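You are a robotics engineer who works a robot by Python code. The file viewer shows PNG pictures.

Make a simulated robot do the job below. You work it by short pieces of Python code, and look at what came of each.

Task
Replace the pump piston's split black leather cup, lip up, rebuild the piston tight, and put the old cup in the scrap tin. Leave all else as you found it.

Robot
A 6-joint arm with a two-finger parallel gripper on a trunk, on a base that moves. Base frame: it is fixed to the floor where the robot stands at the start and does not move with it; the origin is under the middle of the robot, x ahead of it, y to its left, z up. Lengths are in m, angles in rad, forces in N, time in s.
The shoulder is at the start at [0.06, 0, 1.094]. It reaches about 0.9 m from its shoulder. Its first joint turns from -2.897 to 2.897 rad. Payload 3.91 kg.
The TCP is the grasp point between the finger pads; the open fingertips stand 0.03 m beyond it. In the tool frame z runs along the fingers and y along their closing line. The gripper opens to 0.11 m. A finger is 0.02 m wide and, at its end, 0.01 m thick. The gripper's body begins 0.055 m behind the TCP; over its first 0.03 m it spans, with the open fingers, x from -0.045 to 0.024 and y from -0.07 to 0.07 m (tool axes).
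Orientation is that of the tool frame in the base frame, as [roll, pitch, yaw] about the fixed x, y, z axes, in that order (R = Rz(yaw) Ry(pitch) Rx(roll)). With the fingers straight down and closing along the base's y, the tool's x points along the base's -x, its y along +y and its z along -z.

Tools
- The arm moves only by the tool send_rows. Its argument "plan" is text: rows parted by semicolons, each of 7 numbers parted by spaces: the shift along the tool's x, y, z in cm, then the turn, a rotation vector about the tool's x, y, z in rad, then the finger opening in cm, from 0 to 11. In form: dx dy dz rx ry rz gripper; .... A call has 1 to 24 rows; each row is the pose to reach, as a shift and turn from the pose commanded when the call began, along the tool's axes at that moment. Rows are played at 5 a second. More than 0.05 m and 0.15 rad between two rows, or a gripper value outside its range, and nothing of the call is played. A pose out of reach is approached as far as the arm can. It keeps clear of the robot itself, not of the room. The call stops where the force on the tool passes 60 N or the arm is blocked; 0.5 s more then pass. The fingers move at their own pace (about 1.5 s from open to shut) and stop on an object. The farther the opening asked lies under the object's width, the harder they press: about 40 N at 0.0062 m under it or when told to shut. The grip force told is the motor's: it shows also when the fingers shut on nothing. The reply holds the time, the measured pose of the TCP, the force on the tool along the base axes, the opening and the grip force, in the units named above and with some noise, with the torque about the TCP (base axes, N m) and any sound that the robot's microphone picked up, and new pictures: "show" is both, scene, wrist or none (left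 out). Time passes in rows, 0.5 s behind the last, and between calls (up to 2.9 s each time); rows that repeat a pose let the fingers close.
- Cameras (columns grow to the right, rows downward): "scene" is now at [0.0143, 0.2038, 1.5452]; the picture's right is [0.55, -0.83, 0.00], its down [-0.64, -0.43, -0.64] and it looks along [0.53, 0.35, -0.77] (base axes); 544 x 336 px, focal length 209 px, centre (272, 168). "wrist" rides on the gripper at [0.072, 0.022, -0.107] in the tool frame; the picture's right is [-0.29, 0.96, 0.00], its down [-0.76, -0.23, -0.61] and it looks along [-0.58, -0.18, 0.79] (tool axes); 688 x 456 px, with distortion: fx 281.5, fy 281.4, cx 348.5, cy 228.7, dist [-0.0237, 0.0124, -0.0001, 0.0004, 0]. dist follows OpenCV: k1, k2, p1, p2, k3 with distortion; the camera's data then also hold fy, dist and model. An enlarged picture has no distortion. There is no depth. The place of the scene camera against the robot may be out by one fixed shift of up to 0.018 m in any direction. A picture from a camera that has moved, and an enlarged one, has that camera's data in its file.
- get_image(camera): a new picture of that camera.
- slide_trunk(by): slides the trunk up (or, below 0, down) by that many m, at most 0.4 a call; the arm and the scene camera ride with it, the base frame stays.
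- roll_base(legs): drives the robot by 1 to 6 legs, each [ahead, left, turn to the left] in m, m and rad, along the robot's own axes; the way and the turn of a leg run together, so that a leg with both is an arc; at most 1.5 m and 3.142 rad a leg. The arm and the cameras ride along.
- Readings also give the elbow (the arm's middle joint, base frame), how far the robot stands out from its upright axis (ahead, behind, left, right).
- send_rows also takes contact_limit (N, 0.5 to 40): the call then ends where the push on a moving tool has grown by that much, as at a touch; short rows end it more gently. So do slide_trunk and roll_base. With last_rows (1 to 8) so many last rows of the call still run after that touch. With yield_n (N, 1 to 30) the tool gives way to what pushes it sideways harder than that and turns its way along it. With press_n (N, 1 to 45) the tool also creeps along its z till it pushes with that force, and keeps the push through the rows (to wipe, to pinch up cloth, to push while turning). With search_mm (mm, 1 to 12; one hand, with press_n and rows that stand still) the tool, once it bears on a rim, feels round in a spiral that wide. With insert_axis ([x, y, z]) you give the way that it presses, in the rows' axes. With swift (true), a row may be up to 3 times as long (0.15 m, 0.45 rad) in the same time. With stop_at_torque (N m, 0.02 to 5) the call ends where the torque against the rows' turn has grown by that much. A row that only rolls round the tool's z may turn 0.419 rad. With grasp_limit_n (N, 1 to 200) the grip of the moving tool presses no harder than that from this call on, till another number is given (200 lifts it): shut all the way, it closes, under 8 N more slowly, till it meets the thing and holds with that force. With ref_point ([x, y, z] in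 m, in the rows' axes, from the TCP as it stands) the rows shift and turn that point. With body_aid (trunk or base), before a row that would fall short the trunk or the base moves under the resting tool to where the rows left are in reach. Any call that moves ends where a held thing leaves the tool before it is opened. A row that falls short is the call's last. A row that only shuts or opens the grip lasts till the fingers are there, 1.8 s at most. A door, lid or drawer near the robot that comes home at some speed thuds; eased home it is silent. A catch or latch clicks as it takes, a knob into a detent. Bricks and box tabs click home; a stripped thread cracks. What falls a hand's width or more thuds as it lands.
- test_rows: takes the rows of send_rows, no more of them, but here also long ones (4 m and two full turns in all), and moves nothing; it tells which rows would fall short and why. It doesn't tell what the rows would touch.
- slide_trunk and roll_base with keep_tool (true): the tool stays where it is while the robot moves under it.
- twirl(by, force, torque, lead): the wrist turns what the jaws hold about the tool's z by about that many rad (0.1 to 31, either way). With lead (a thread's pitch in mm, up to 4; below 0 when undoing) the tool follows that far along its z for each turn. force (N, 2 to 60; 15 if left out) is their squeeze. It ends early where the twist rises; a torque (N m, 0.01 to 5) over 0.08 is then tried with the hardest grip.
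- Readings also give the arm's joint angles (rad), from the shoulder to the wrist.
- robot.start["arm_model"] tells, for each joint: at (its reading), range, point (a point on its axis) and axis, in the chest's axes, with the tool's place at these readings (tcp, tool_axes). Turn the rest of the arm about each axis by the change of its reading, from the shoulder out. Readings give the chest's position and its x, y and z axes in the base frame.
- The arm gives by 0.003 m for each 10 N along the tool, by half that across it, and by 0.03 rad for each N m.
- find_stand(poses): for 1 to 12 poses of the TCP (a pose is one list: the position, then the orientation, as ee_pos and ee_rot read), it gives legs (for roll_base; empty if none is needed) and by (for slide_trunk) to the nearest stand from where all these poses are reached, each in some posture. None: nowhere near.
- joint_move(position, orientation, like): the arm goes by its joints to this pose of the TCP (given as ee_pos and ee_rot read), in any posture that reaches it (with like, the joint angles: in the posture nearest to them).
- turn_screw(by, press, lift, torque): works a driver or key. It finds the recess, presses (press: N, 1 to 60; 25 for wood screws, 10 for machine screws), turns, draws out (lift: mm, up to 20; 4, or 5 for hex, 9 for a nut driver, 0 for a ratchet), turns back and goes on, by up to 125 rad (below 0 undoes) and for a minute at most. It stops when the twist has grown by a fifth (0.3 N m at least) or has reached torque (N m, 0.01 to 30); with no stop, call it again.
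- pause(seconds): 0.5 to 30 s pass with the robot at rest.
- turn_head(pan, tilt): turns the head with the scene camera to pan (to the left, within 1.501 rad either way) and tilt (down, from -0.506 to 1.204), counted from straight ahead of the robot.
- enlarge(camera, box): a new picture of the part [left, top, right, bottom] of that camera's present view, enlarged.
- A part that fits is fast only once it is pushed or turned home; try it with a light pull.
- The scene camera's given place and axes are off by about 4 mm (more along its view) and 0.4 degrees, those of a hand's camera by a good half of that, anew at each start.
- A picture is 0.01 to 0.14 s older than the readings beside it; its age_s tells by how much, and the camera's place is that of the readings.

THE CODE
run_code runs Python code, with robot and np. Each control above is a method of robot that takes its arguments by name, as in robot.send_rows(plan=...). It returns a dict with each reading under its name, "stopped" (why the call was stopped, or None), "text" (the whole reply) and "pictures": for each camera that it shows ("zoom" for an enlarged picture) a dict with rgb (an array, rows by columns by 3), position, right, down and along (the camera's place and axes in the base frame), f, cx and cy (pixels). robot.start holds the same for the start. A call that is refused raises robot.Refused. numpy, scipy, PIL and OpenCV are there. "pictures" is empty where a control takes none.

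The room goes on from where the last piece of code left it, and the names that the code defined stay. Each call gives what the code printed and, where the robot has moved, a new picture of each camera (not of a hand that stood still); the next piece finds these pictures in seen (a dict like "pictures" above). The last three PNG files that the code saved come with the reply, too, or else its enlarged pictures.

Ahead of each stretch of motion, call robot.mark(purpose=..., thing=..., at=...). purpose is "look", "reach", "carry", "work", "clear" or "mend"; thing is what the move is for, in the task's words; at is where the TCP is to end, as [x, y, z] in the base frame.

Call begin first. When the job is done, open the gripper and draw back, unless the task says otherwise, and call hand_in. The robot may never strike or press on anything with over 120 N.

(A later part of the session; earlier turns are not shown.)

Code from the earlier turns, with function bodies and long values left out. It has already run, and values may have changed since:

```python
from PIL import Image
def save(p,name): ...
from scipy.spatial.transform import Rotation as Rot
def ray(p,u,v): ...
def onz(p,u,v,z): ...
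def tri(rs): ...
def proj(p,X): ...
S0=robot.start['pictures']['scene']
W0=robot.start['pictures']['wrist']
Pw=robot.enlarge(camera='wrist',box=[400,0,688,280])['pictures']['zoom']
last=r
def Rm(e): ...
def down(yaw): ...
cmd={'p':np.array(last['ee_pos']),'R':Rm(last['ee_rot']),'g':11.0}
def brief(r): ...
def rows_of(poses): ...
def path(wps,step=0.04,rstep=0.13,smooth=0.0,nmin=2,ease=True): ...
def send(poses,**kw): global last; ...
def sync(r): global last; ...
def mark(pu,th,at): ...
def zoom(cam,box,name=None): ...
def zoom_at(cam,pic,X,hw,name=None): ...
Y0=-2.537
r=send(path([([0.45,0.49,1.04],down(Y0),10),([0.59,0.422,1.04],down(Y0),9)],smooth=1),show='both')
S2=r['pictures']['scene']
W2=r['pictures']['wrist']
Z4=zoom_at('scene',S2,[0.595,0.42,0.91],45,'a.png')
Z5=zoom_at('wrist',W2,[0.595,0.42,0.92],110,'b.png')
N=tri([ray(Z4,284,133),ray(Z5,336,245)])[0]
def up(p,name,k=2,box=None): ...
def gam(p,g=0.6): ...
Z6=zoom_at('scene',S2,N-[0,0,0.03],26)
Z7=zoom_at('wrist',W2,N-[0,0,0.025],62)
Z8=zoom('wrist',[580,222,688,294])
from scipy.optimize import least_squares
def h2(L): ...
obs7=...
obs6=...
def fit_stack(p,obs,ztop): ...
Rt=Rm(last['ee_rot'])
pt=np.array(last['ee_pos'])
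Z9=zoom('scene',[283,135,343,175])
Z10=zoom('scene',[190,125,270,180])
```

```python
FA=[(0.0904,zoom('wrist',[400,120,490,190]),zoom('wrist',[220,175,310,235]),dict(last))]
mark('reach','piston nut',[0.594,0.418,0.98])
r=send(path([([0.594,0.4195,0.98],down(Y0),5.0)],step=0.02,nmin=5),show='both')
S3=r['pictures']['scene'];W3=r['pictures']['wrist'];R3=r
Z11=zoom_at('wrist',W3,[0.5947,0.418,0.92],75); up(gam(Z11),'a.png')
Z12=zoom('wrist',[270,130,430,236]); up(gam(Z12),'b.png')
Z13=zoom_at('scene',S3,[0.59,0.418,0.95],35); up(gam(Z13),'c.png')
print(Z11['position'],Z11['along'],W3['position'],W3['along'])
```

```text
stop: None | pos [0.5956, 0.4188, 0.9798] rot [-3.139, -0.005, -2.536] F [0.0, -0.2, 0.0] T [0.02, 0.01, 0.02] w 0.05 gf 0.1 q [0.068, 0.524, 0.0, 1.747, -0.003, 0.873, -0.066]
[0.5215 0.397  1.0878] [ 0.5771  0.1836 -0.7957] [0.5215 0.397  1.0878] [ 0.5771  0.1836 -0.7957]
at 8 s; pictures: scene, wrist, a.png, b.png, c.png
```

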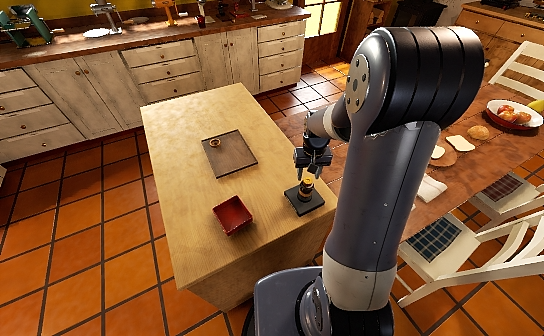

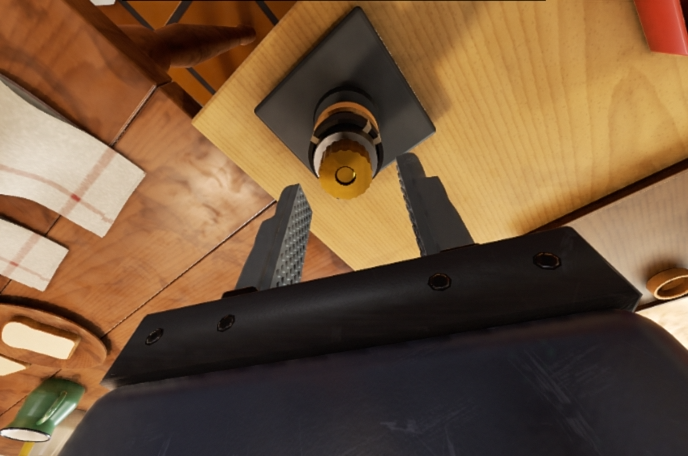

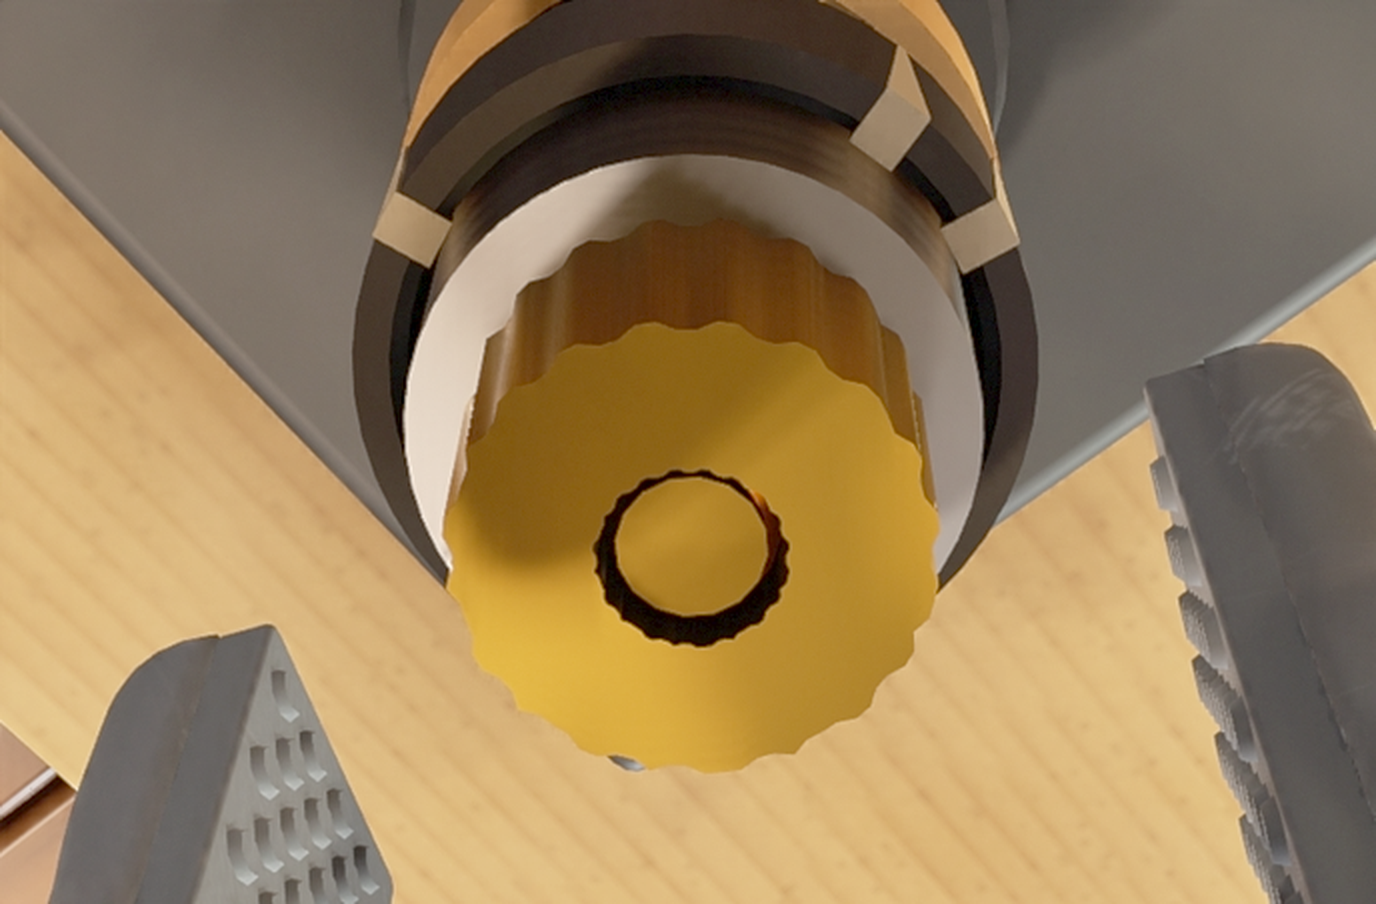

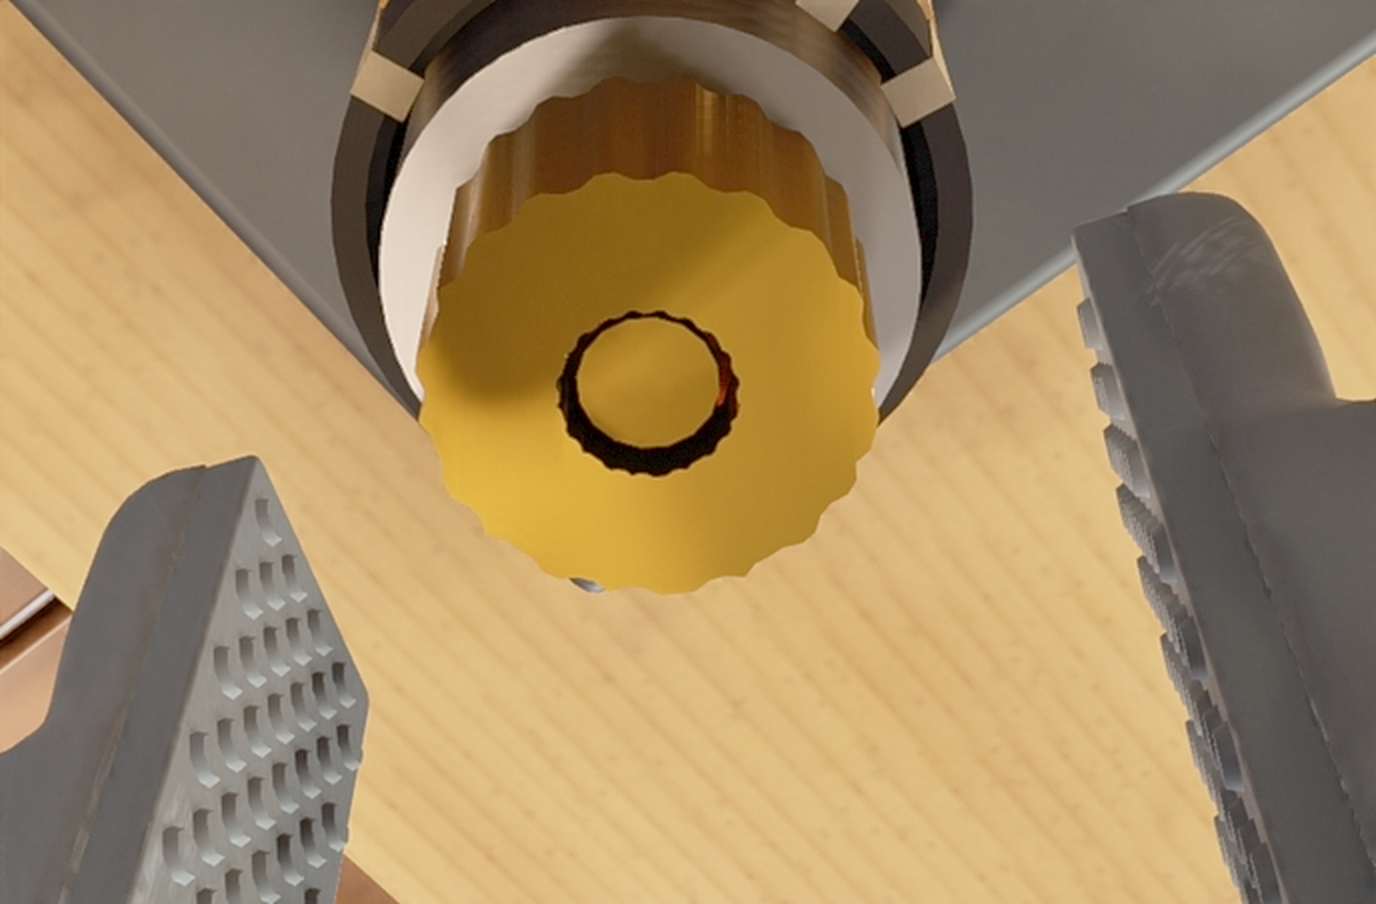

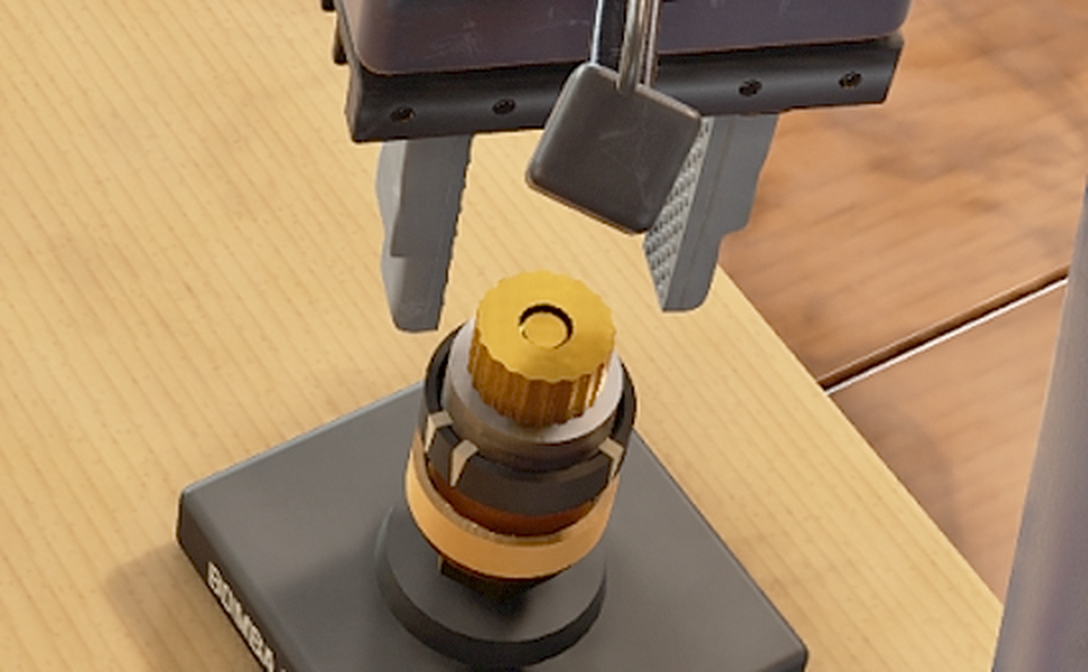

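```python
a=h2([(371,316),(424,348),(447,303),(821,222),(861,252),(897,200),(909,309),(932,353),(984,322),(870,139)])
b=h2([(373,235),(429,268),(452,221),(849,141),(893,172),(931,119),(941,228),(963,274),(1019,243),(900,44)])
for p,q in zip(a,b): print(tri([ray(Z7,*p),ray(Z11,*q)]))
obs11=dict(nutT=h2([(443,532),(939,524),(940,592),(655,321),(724,320),(718,773),(646,769),(518,709),(870,712),(467,445),(920,445)]),
 hole=h2([(593,555),(790,560),(692,468),(692,646)]),
 stud=h2([(615,546),(768,546),(692,477),(692,617)]),
 nutB=h2([(660,219),(724,219),(800,241),(860,285),(897,340),(585,243),(522,290),(487,342)]),
 folT=h2([(695,154),(404,420),(984,430),(500,225),(900,232)]),
 cupT=h2([(695,34),(353,370),(1039,370),(410,530),(990,520),(500,98)]),
 cupI=h2([(695,75),(390,370),(1002,370)]))
for zt in (0.93,0.935,0.94):
    print(zt);fit_stack(Z7,obs7,zt); fit_stack(Z11,obs11,zt)
def toolcam(p,r):
    R=Rm(r['ee_rot']).inv(); q=dict(p)
    q['position']=R.apply(np.array(p['position'])-r['ee_pos'])
    for k in('right','down','along'): q[k]=R.apply(p[k])
    return q
T5=toolcam(Z5,FA[0][3]);T12=toolcam(Z12,R3);T0=toolcam(Pw,robot.start)
print(T5['position'],T12['position'],T0['position'],T5['along'],T12['along'],T0['along'])
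def sh(ry,dy): return ry[0]-np.array([0,dy,0]),ry[1]
print('right near',tri([sh(ray(T5,628,247),.0452),sh(ray(T12,*h2([(1073,229)])[0]),.025),sh(ray(T0,299,227),.0549)]))
print('left near',tri([sh(ray(T5,102,393),-.0452),sh(ray(T12,*h2([(257,456)])[0]),-.025)]))
for z in (0.024,0.027,0.03): print([onz(T12,*q,z) for q in h2([(1073,229),(257,456),(369,698)])])
```

```text
(array([0.5924, 0.3926, 0.9042]), [0.00015700428737215838, 0.00015700428737223566])
(array([0.5931, 0.3971, 0.9054]), [0.00017149232795225742, 0.00017149232795233635])
(array([0.5898, 0.3979, 0.9037]), [0.00012980219942961455, 0.0001298021994297077])
(array([0.5741, 0.4227, 0.9088]), [0.0002066242922321045, 0.00020662429223210717])
(array([0.5748, 0.4261, 0.9105]), [0.00026797420851355243, 0.0002679742085136769])
(array([0.5706, 0.4273, 0.9104]), [0.00022884426833421077, 0.00022884426833409273])
(array([0.5781, 0.431 , 0.9084]), [0.00024121598992519992, 0.00024121598992522597])
(array([0.5804, 0.4336, 0.9091]), [0.00017595348347258544, 0.0001759534834725446])
(array([0.5769, 0.4364, 0.9098]), [0.00018622323049287607, 0.000186223230492804])
(array([0.5703, 0.4257, 0.896 ]), [0.00031821484518382536, 0.00031821484518362967])
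0.93
{'x': 0.5972, 'y': 0.4185, 'rn': 0.0168, 'rh': 0.0065, 'zs': 1.146, 'rs': 0.0829, 'zf': 0.912, 'rf': 0.0211, 'zc': 0.9012, 'rc': 0.0258, 'ri': 0.0231, 'zb': 0.8854} rms 0.16551982942429966
{'x': 0.5976, 'y': 0.4191, 'rn': 0.017, 'rh': 0.0067, 'zs': 1.0877, 'rs': 0.0792, 'zf': 0.9116, 'rf': 0.0213, 'zc': 0.9007, 'rc': 0.0261, 'ri': 0.0235, 'zb': 0.886} rms 0.11038996891587133
0.935
{'x': 0.5954, 'y': 0.418, 'rn': 0.0165, 'rh': 0.0063, 'zs': 1.146, 'rs': 0.081, 'zf': 0.9174, 'rf': 0.0206, 'zc': 0.9069, 'rc': 0.0252, 'ri': 0.0226, 'zb': 0.8915} rms 0.16168955142899352
{'x': 0.5952, 'y': 0.4184, 'rn': 0.0164, 'rh': 0.0065, 'zs': 1.0877, 'rs': 0.0767, 'zf': 0.9172, 'rf': 0.0207, 'zc': 0.9066, 'rc': 0.0253, 'ri': 0.0227, 'zb': 0.891} rms 0.10688649352881185
0.94
{'x': 0.5935, 'y': 0.4176, 'rn': 0.0161, 'rh': 0.0062, 'zs': 0.9384, 'rs': 0.0049, 'zf': 0.9228, 'rf': 0.0202, 'zc': 0.9126, 'rc': 0.0246, 'ri': 0.022, 'zb': 0.8975} rms 0.1553625734482228
{'x': 0.5928, 'y': 0.4177, 'rn': 0.0159, 'rh': 0.0062, 'zs': 0.9384, 'rs': 0.0049, 'zf': 0.9228, 'rf': 0.02, 'zc': 0.9125, 'rc': 0.0244, 'ri': 0.022, 'zb': 0.896} rms 0.10187372236426553
[ 0.0725  0.0241 -0.1065] [ 0.0739  0.024  -0.1077] [ 0.0732  0.0219 -0.108 ] [-0.581 -0.175  0.795] [-0.583  -0.1755  0.7933] [-0.5827 -0.1751  0.7936]
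right near (array([0.0087, 0.0057, 0.0331]), [0.000844721976269143, 0.0004210931117695997, 0.000692229840476254])
left near (array([0.0095, 0.0011, 0.0321]), [0.000167489503265364, 0.0001674895032653589])
[array([0.0133, 0.03  , 0.024 ]), array([ 0.0134, -0.0211,  0.024 ]), array([-0.0054, -0.0211,  0.024 ])]
[array([0.0119, 0.0301, 0.027 ]), array([ 0.0121, -0.0221,  0.027 ]), array([-0.0072, -0.0221,  0.027 ])]
[array([0.0105, 0.0302, 0.03  ]), array([ 0.0107, -0.0232,  0.03  ]), array([-0.009 , -0.0231,  0.03  ])]
at 8 s; pictures: none, as the robot has not moved
```

```python
camR_tool=np.array([T12['right'],T12['down'],T12['along']]).T
# mean camera axes in tool frame
Ms=[np.array([T['right'],T['down'],T['along']]).T for T in (T0,T5,T12)]
CR=Rot.from_matrix(Ms).mean()
FOFF=np.array([-0.0735,-0.0206,0.1385])
def toolR(p): return Rot.from_matrix(np.array([p['right'],p['down'],p['along']]).T)*CR.inv()
def tip(p): return np.array(p['position'])+toolR(p).apply(FOFF)
for i in range(3):
    g=robot.get_image(camera='wrist'); print(g['pictures']['wrist']['position'],g.get('ee_pos'))
print(tip(W2),tip(W3),toolR(W2).as_euler('xyz'),toolR(W3).as_euler('xyz'),cmd['p'])
AX=np.array([0.5947,0.4183])
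tg=cmd['p']+np.r_[AX,0.921]-tip(W3); print(tg)
mark('reach','piston nut',tg)
r=send(path([(tg+[0,0,0.014],down(Y0),4.8),(tg,down(Y0),4.2)],step=0.012,nmin=4),show='wrist')
W4=r['pictures']['wrist'];print(tip(W4),toolR(W4).as_euler('xyz'))
Z14=zoom('wrist',[270,130,430,236]); up(gam(Z14),'a.png')
Z15=zoom_at('scene',S3,[0.59,0.418,0.95],35); up(gam(Z15),'b.png')
```

```text
[0.5215 0.397  1.0878] None
[0.5215 0.397  1.0878] None
[0.5215 0.397  1.0878] None
[0.589  0.4231 1.0077] [0.5934 0.4213 0.9491] [-3.1408  0.0002 -2.5373] [-3.1397 -0.0037 -2.5375] [0.594  0.4195 0.98  ]
[0.5953 0.4165 0.9519]
stop: None | pos [0.5969, 0.4146, 0.9516] rot [-3.138, 0.005, -2.536] F [-0.4, 0.2, 0.3] T [0.02, -0.01, -0.02] w 0.043 gf 0.0 q [0.077, 0.579, 0.0, 1.772, -0.003, 0.785, -0.075]
[0.5973 0.4184 0.9212] [-3.1363  0.0045 -2.537 ]
at 10 s; pictures: scene, wrist, a.png, b.png
```

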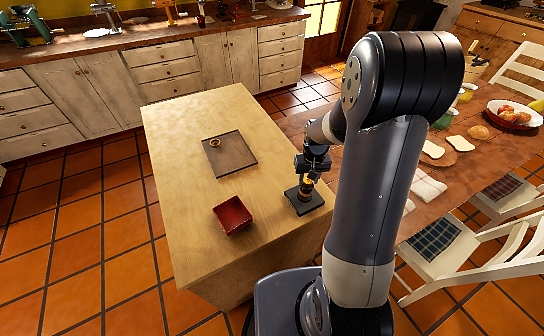

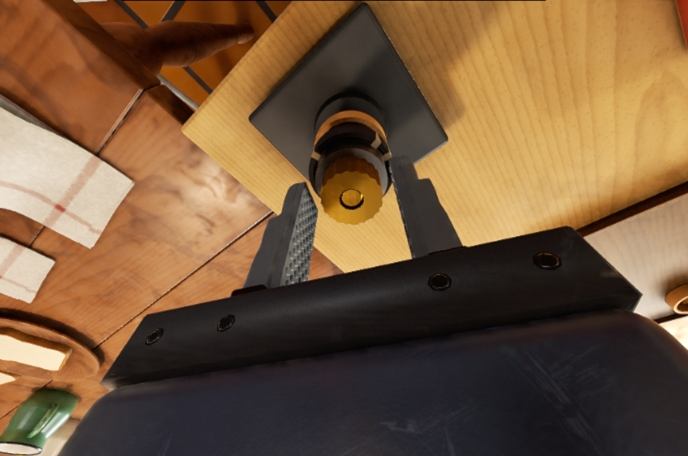

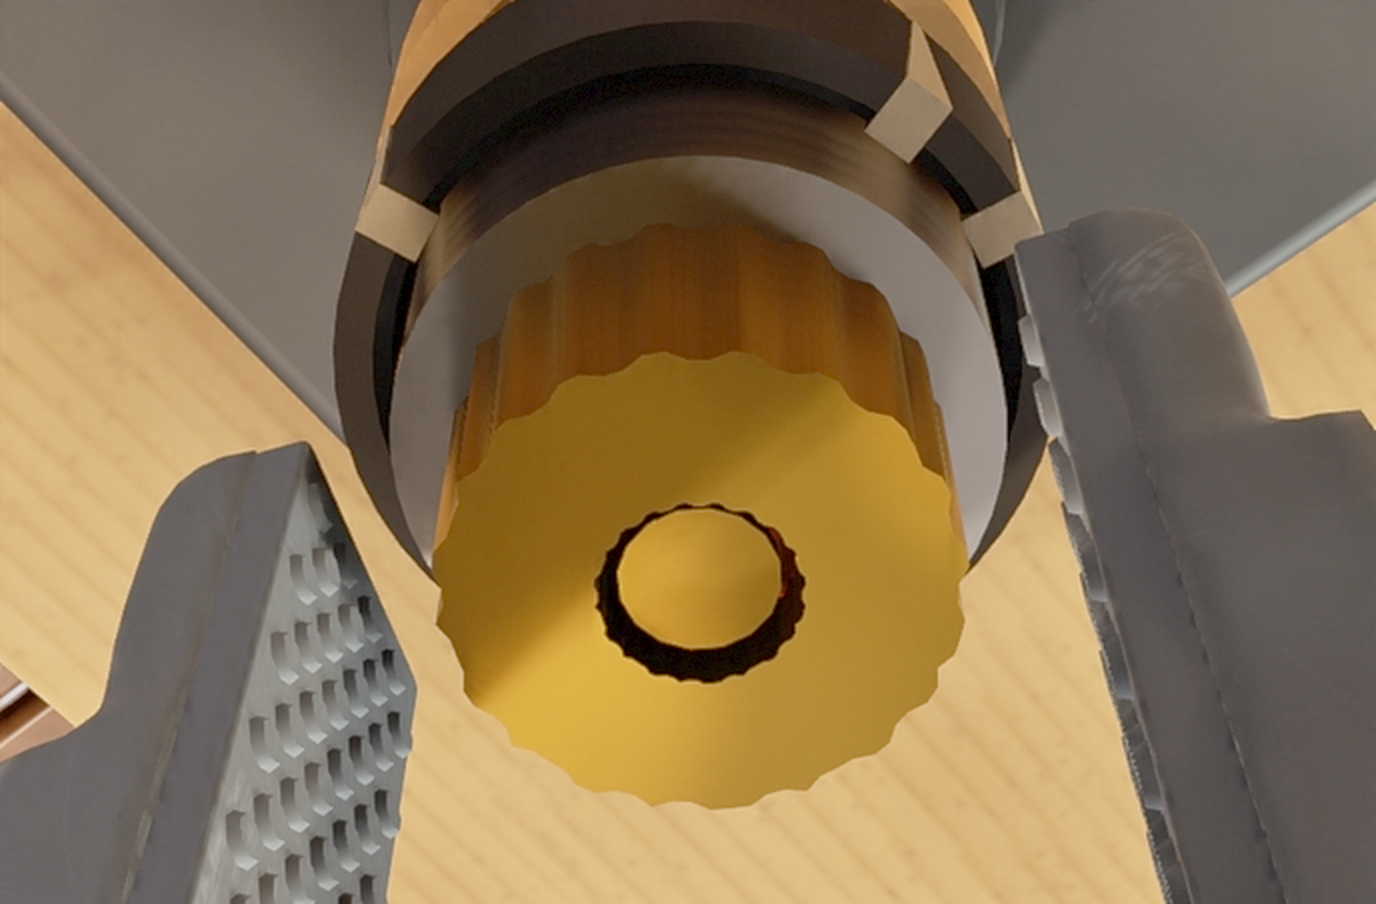

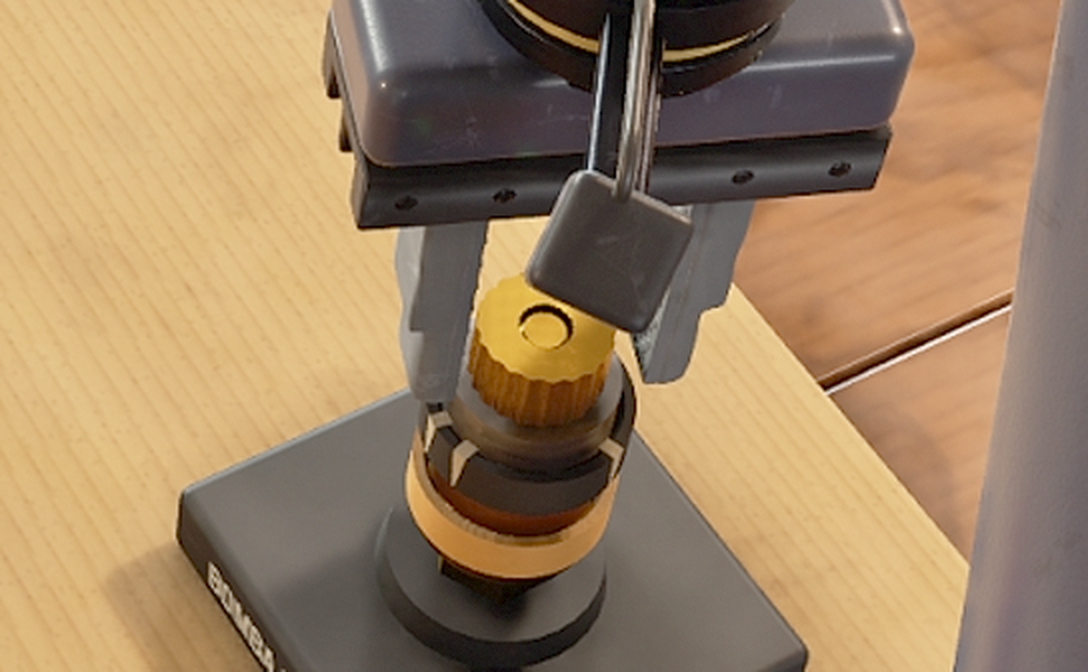

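```python
from scipy.ndimage import map_coordinates, gaussian_filter
obs14=dict(nutT=h2([(437,545),(437,618),(966,550),(963,622),(662,351),(737,352),(730,810),(652,806),(515,745),(885,750),(462,478),(947,482)]),
 hole=h2([(594,590),(806,592),(700,502),(700,684)]),
 nutB=h2([(660,223),(735,223),(815,245),(878,288),(920,345),(585,245),(520,290),(478,345)]),
 folT=h2([(698,156),(390,425),(1006,435),(500,220),(900,222)]),
 cupT=h2([(695,22),(335,375),(390,520),(1015,510),(500,80)]),
 cupI=h2([(695,63),(374,375)]))
for zt in (0.934,0.936,0.938):
    print(zt);fit_stack(Z7,obs7,zt); fit_stack(Z11,obs11,zt);fit_stack(Z14,obs14,zt)
print(r['text'])
am=robot.start['arm_model']
def fk(q,r=None):
    R=Rot.identity();t=np.zeros(3)
    for i in range(7):
        ax=np.array(am['axis'][i]);pt=np.array(am['point'][i])
        if not ax.any(): continue
        Ri=Rot.from_rotvec(ax/np.linalg.norm(ax)*(q[i]-am['at'][i]))
        t=t+R.apply(pt-Ri.apply(pt));R=R*Ri
    p=R.apply(am['tcp'])+t;Rt=R*Rot.from_matrix(np.array(am['tool_axes']).T)
    if r is not None:
        C=Rot.from_matrix(np.array(r['chest axes']).T);p=C.apply(p)+r['chest position'];Rt=C*Rt
    return p,Rt
for rr,w in ((robot.start,W0),(FA[0][3],W2),(R3,W3),(r,W4)):
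    p,Rt=fk(rr['joint angles'],rr);print(p,Rt.as_euler('xyz'),rr['ee_pos'],rr['ee_rot'],toolcam(w,rr)['position'])
```

```text
0.934
{'x': 0.5957, 'y': 0.4181, 'rn': 0.0165, 'rh': 0.0064, 'zs': 1.146, 'rs': 0.0814, 'zf': 0.9163, 'rf': 0.0207, 'zc': 0.9058, 'rc': 0.0253, 'ri': 0.0227, 'zb': 0.8903} rms 0.16245556153380208
{'x': 0.5957, 'y': 0.4186, 'rn': 0.0165, 'rh': 0.0065, 'zs': 1.0877, 'rs': 0.0772, 'zf': 0.9161, 'rf': 0.0208, 'zc': 0.9054, 'rc': 0.0254, 'ri': 0.0229, 'zb': 0.89} rms 0.10758708533173413
{'x': 0.598, 'y': 0.4188, 'rn': 0.0165, 'rh': 0.0065, 'zs': 0.932, 'rs': 0.005, 'zf': 0.9157, 'rf': 0.0207, 'zc': 0.9056, 'rc': 0.0254, 'ri': 0.0229, 'zb': 0.89} rms 0.0773121081477269
0.936
{'x': 0.595, 'y': 0.4179, 'rn': 0.0164, 'rh': 0.0063, 'zs': 1.146, 'rs': 0.0806, 'zf': 0.9185, 'rf': 0.0205, 'zc': 0.908, 'rc': 0.0251, 'ri': 0.0225, 'zb': 0.8927} rms 0.16092356472099076
{'x': 0.5947, 'y': 0.4183, 'rn': 0.0163, 'rh': 0.0064, 'zs': 1.0877, 'rs': 0.0762, 'zf': 0.9183, 'rf': 0.0205, 'zc': 0.9078, 'rc': 0.0251, 'ri': 0.0226, 'zb': 0.892} rms 0.10618595540738662
{'x': 0.5969, 'y': 0.4184, 'rn': 0.0162, 'rh': 0.0064, 'zs': 0.934, 'rs': 0.005, 'zf': 0.918, 'rf': 0.0204, 'zc': 0.908, 'rc': 0.025, 'ri': 0.0225, 'zb': 0.892} rms 0.07607386673915764
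0.938
{'x': 0.5942, 'y': 0.4178, 'rn': 0.0162, 'rh': 0.0063, 'zs': 1.146, 'rs': 0.0798, 'zf': 0.9206, 'rf': 0.0204, 'zc': 0.9103, 'rc': 0.0249, 'ri': 0.0223, 'zb': 0.8951} rms 0.1593916628446486
{'x': 0.5938, 'y': 0.418, 'rn': 0.0161, 'rh': 0.0063, 'zs': 0.9364, 'rs': 0.005, 'zf': 0.9206, 'rf': 0.0203, 'zc': 0.9102, 'rc': 0.0248, 'ri': 0.0223, 'zb': 0.894} rms 0.10325386888299544
{'x': 0.5957, 'y': 0.418, 'rn': 0.0159, 'rh': 0.0063, 'zs': 0.936, 'rs': 0.005, 'zf': 0.9203, 'rf': 0.02, 'zc': 0.9105, 'rc': 0.0246, 'ri': 0.0221, 'zb': 0.894} rms 0.07483612014680953
clock: 9.7
ee_pos: [0.5969, 0.4146, 0.9516]
ee_rot: [-3.138, 0.005, -2.536]
force: [-0.4, 0.2, 0.3]
torque: [0.02, -0.01, -0.02]
gripper_width: 0.043
grip_force: 0.0
joint angles: [0.077, 0.579, 0.0, 1.772, -0.003, 0.785, -0.075]
elbow: [0.4087, 0.3058, 1.4169]
joints allow a turn about the tool's z of: [2.967, -2.793]
trunk travel left (down, up): [-0.534, 0.056]
robot x, y, heading: [0.2079, 0.1851, 0.603]
stands out: [0.5, 0.296, 0.296, 0.296]
chest position: [0.2067, 0.1837, 1.0942]
chest axes: [[0.8238, 0.5669, -0.0007], [-0.5669, 0.8238, -0.0004], [0.0003, 0.0007, 1.0]]
head pan, tilt: [-0.099, 0.878]
[0.2795 0.2806 1.0164] [-3.1411 -0.0003 -3.1414] [0.2806, 0.2831, 1.0161] [-3.14, 0.0, 3.14] [ 0.0732  0.0219 -0.108 ]
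[0.5902 0.4188 1.0394] [ 3.1412  0.0032 -2.5377] [0.5903, 0.4198, 1.0399] [-3.141, 0.002, -2.538] [ 0.0725  0.0241 -0.1065]
[0.5951 0.4167 0.9798] [-3.1401 -0.0031 -2.5388] [0.5956, 0.4188, 0.9798] [-3.139, -0.005, -2.536] [ 0.0739  0.024  -0.1077]
[0.5966 0.4135 0.9525] [-3.1397  0.0048 -2.5386] [0.5969, 0.4146, 0.9516] [-3.138, 0.005, -2.536] [ 0.0711  0.0239 -0.1081]
at 10 s; pictures: none, as the robot has not moved
```

```python
PN=cmd['p'].copy()
mark('work','piston nut',PN+[0,0,0.002])
r=robot.twirl(by=-9.4,force=20,torque=1.2,lead=-1.5)
print(r['text']); last=r
Z16=zoom('wrist',[270,130,430,236]); up(gam(Z16),'a.png')
Z17=zoom_at('scene',S3,[0.59,0.418,0.95],35); up(gam(Z17),'b.png')
print(tip(Z16))
```

```text
clock: 34.3
ee_pos: [0.5994, 0.4158, 0.956]
ee_rot: [3.132, 0.0, -2.555]
force: [0.2, 0.2, 0.1]
mean force: [-0.28, 0.33, -1.53]
torque: [0.01, 0.01, 0.01]
gripper_width: 0.0452
grip_force: 0.1
joint angles: [0.087, 0.579, 0.0, 1.758, 0.016, 0.805, -0.082]
elbow: [0.408, 0.3048, 1.4166]
trunk travel left (down, up): [-0.534, 0.056]
robot x, y, heading: [0.2079, 0.1851, 0.603]
stands out: [0.504, 0.296, 0.296, 0.296]
chest position: [0.2067, 0.1837, 1.0943]
chest axes: [[0.8238, 0.5669, -0.0007], [-0.5669, 0.8238, -0.0004], [0.0004, 0.0007, 1.0]]
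head pan, tilt: [-0.099, 0.878]
fingers rolled: -9.407
strokes: 5
[0.5996 0.418  0.9249]
at 34 s; pictures: scene, wrist, a.png, b.png
```

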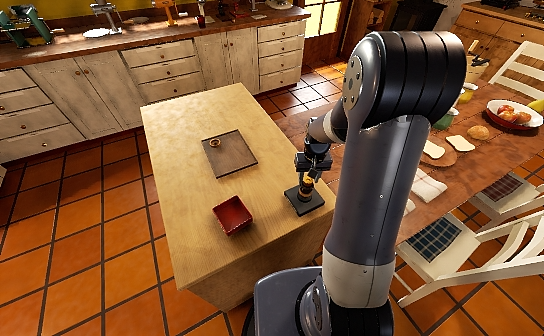

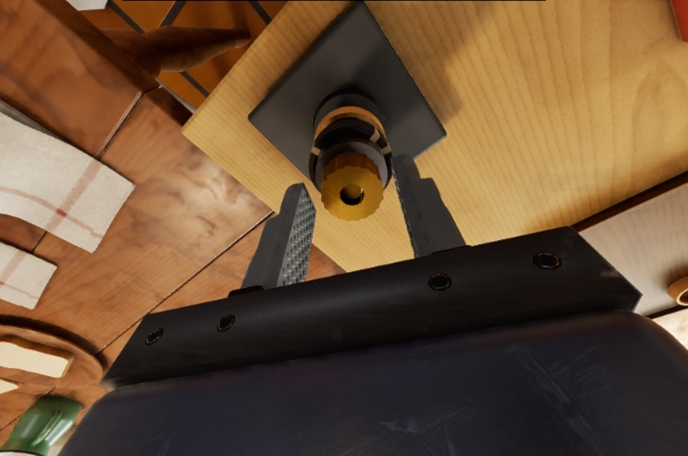

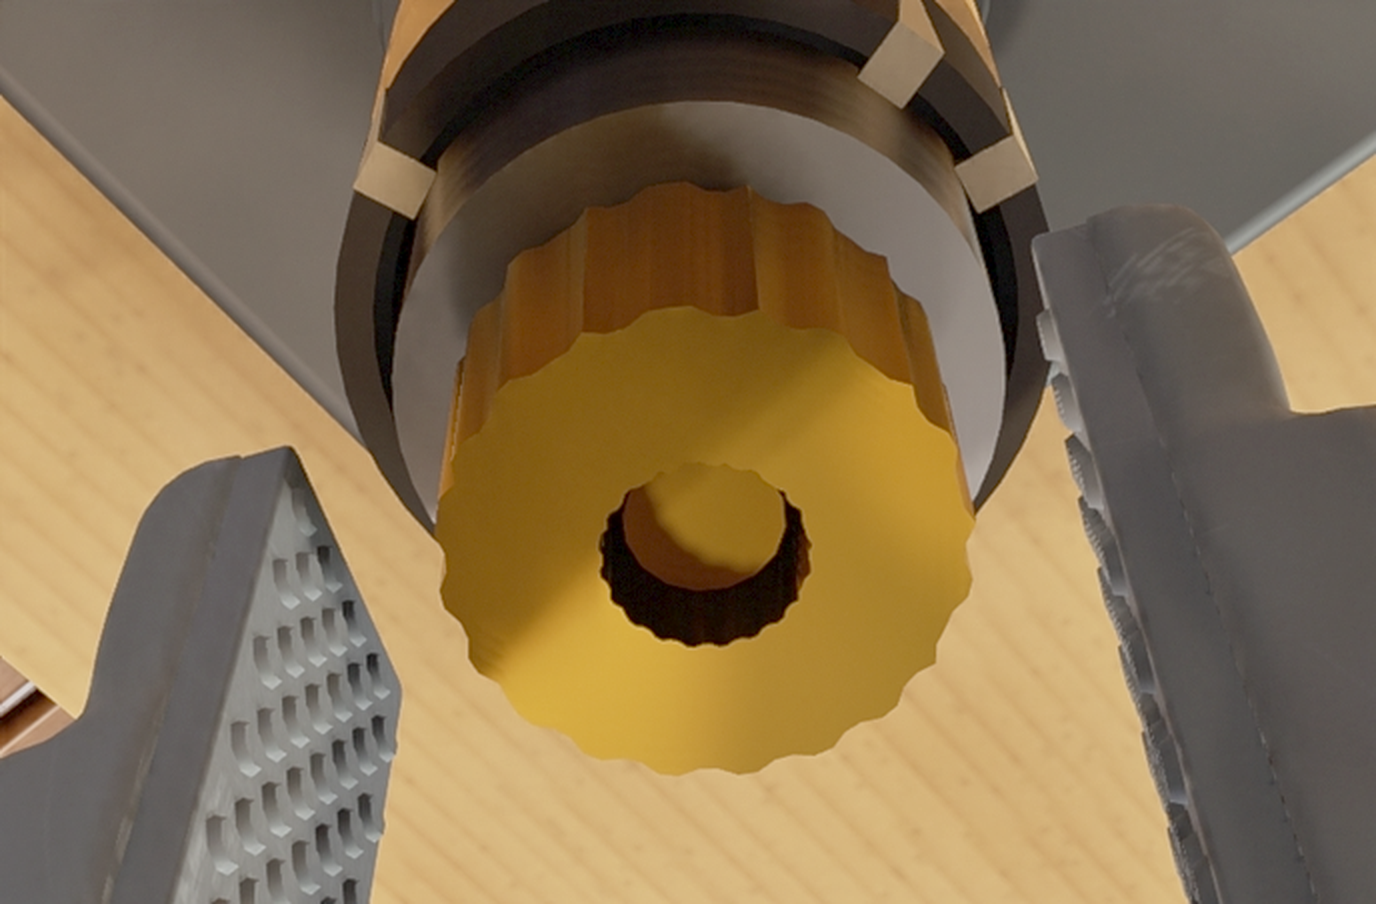

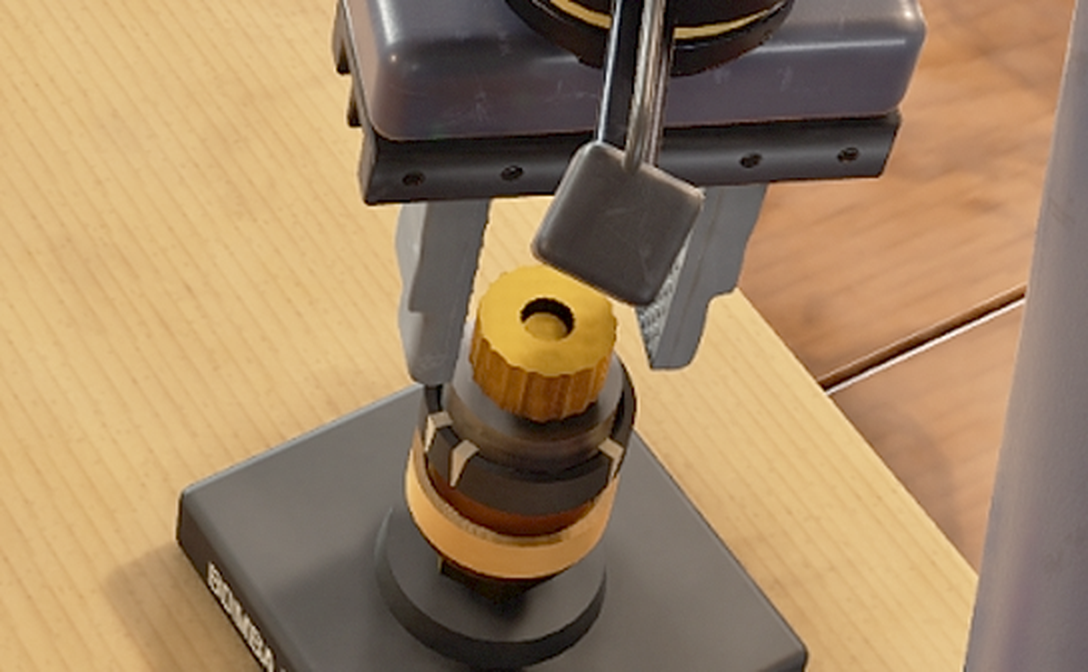

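```python
def fitc(p,pts,r=None,z=None,z0=0.92):
    def res(x):
        zz=x[2] if z is None else z; rr=x[2] if r is None else r
        return [1000*(np.linalg.norm(onz(p,u,v,zz)[:2]-x[:2])-rr) for u,v in pts]
    c=np.mean([onz(p,u,v,z if z is not None else z0) for u,v in pts],axis=0)
    s=least_squares(res,[c[0],c[1],z0 if z is None else 0.02]); return s.x,round(float(np.sqrt(np.mean(s.fun**2))),3)
o16=dict(nutT=h2([(440,515),(440,590),(975,515),(972,582),(688,306),(758,309),(742,775),(665,771),(520,715),(895,710),(455,450),(952,440)]),
 hole=h2([(599,552),(812,552),(705,462),(705,647)]),
 folT=h2([(700,101),(393,380),(1005,385),(500,170),(900,167)]))
for k,rr in (('nutT',.0162),('folT',.0204)):
    print(k,fitc(Z14,obs14[k],rr),fitc(Z16,o16[k],rr))
print('stud',onz(Z14,*h2([(699,578)])[0],0.934),onz(Z16,*h2([(704,518)])[0],0.934))
for z in (0.936,0.938,0.939,0.94): print(z,fitc(Z14,obs14['hole'],z=z)[0],fitc(Z16,o16['hole'],z=z)[0])
print(fitc(Z16,o16['folT'],z=0.918),tip(Z16))
```

```text
nutT (array([0.5969, 0.4185, 0.9359]), 0.095) (array([0.5969, 0.4175, 0.9391]), 0.108)
folT (array([0.597 , 0.4183, 0.9179]), 0.019) (array([0.597 , 0.4175, 0.9186]), 0.006)
stud [0.5969 0.4183 0.934 ] [0.5972 0.4175 0.934 ]
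0.936 [0.5968 0.4184 0.0064] [0.5987 0.418  0.0065]
0.938 [0.5957 0.418  0.0063] [0.5976 0.4176 0.0064]
0.939 [0.5951 0.4178 0.0063] [0.597  0.4175 0.0064]
0.94 [0.5945 0.4176 0.0062] [0.5965 0.4173 0.0063]
(array([0.5973, 0.4176, 0.0205]), 0.006) [0.5996 0.418  0.9249]
at 34 s; pictures: none, as the robot has not moved
```

```python
sync(last); cmd['g']=4.5
mark('work','piston nut',[0.5965,0.4152,0.968])
r=send([(cmd['p']+[-0.0022,-0.0004,-0.0003],cmd['R'],3.9)])
r=robot.twirl(by=-31,force=20,torque=1.0,lead=-2.0)
print(r['text']); last=r
Z18=zoom('wrist',[270,120,430,226]); up(gam(Z18),'a.png')
Z19=zoom_at('scene',S3,[0.59,0.418,0.95],35); up(gam(Z19),'b.png')
print(tip(Z18))
```

```text
stop: None | pos [0.5966, 0.4149, 0.9547] rot [3.132, -0.002, -2.555] F [-0.3, 0.1, 0.9] T [0.02, 0.02, 0.0] w 0.0396 gf 0.0 q [0.084, 0.576, 0.0, 1.765, 0.016, 0.803, -0.079]
clock: 84.5
ee_pos: [0.5993, 0.4159, 0.9664]
ee_rot: [-3.135, 0.007, -0.092]
force: [0.4, -0.7, -1.0]
torque: [0.02, -0.02, 0.01]
gripper_width: 0.0291
grip_force: 19.6
joint angles: [0.086, 0.557, 0.0, 1.749, 0.014, 0.838, -2.539]
elbow: [0.3987, 0.3003, 1.4164]
trunk travel left (down, up): [-0.534, 0.056]
robot x, y, heading: [0.2079, 0.185, 0.603]
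stands out: [0.518, 0.296, 0.296, 0.296]
chest position: [0.2067, 0.1837, 1.0942]
chest axes: [[0.8238, 0.5669, -0.0007], [-0.5669, 0.8238, -0.0004], [0.0004, 0.0007, 1.0]]
head pan, tilt: [-0.099, 0.878]
fingers rolled: -21.293
strokes: 8
stopped: it has come off its thread and is still held
[0.5965 0.4165 0.9367]
at 85 s; pictures: scene, wrist, a.png, b.png
```

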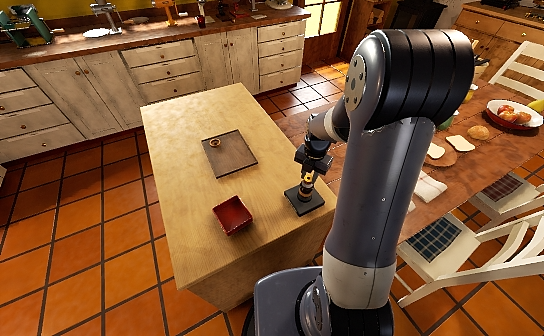

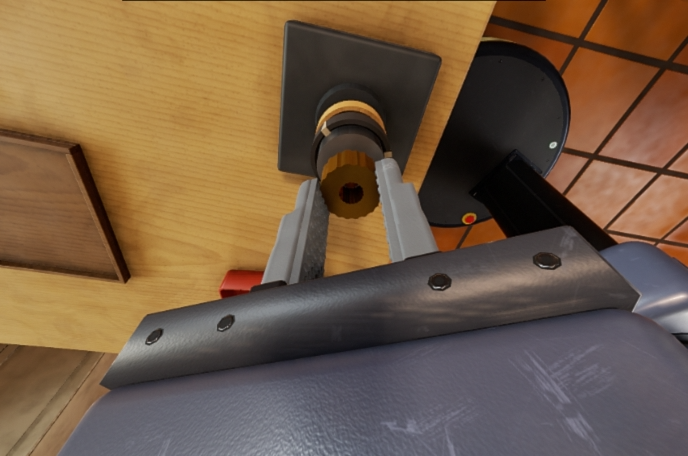

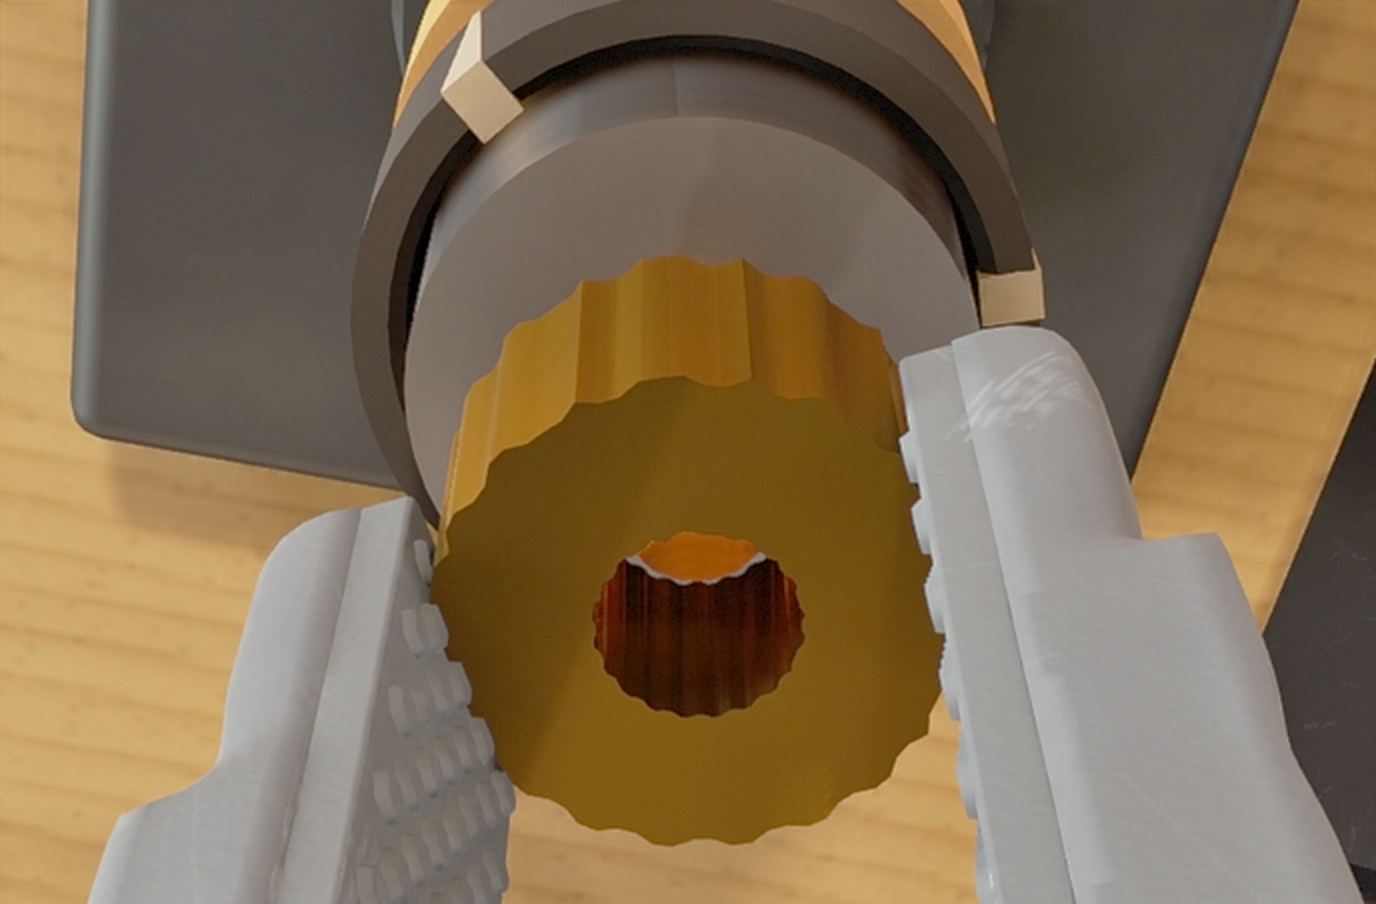

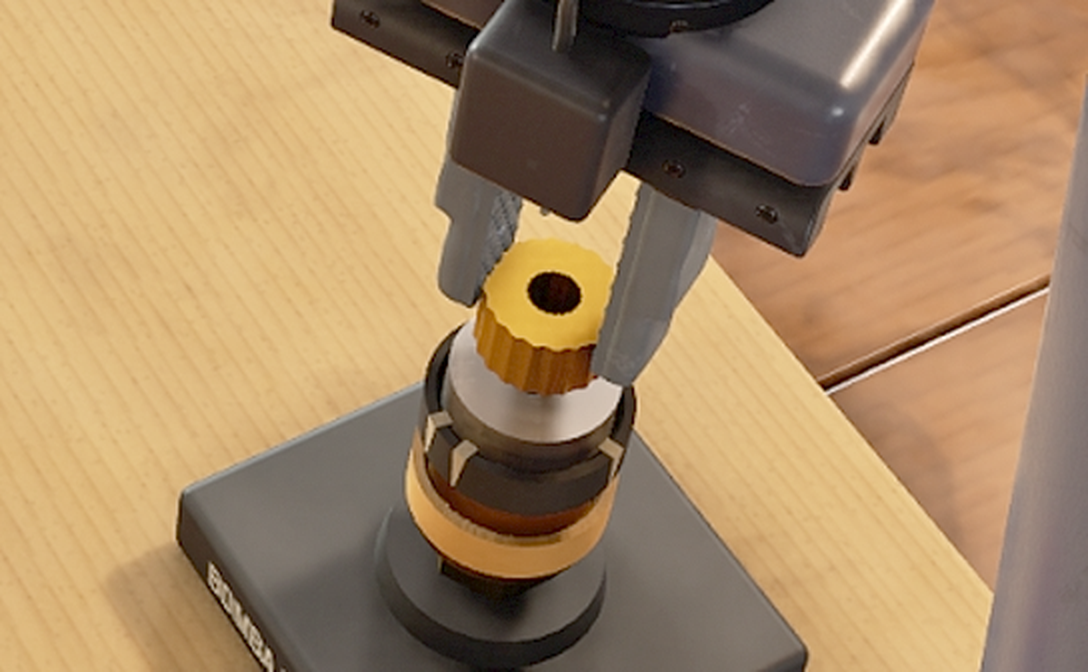

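```python
W5=seen['wrist'];R5=last
o18=dict(nutT=h2([(433,590),(449,522),(495,455),(577,403),(680,376),(752,380),(825,401),(928,733),(888,785),(822,823),(745,845),(668,845),(590,827)]),
 hole=h2([(592,622),(805,622),(698,531),(698,717)]),
 folT=h2([(690,116),(404,385),(500,184),(900,200),(975,320)]),
 cupI=h2([(690,35),(388,320),(900,114)]))
print(fitc(Z18,o18['nutT'],.0162,z0=.95),fitc(Z18,o18['folT'],.0204),fitc(Z18,o18['folT'],z=.918),fitc(Z18,o18['cupI'],z=.908))
print(toolcam(Z18,R5)['position'],fk(R5['joint angles'],R5)[0],toolR(Z18).as_euler('xyz'))
Z20=zoom('wrist',[0,110,290,302]); up(Z20,'a.png')
Z21=zoom('wrist',[240,0,520,186]); up(gam(Z21),'b.png')
print('tray',tri([ray(W5,79,145),ray(Z10,*h2([(889,451)])[0])]),tri([ray(W5,125,283),ray(W2,669,132)]))
```

```text
(array([0.6   , 0.4149, 0.9509]), 0.116) (array([0.5992, 0.4157, 0.9185]), 0.079) (array([0.5989, 0.4158, 0.0205]), 0.079) (array([0.5992, 0.4159, 0.0224]), 0.0)
[ 0.0709  0.0209 -0.1086] [0.5993 0.414  0.9663] [-3.1326  0.008  -0.0932]
tray (array([0.6767, 0.6808, 0.8112]), [0.0068641991255761, 0.006864199125576004]) (array([0.5062, 0.7994, 0.8102]), [0.0009009769681471491, 0.0009009769681472144])
at 85 s; pictures: a.png, b.png
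```

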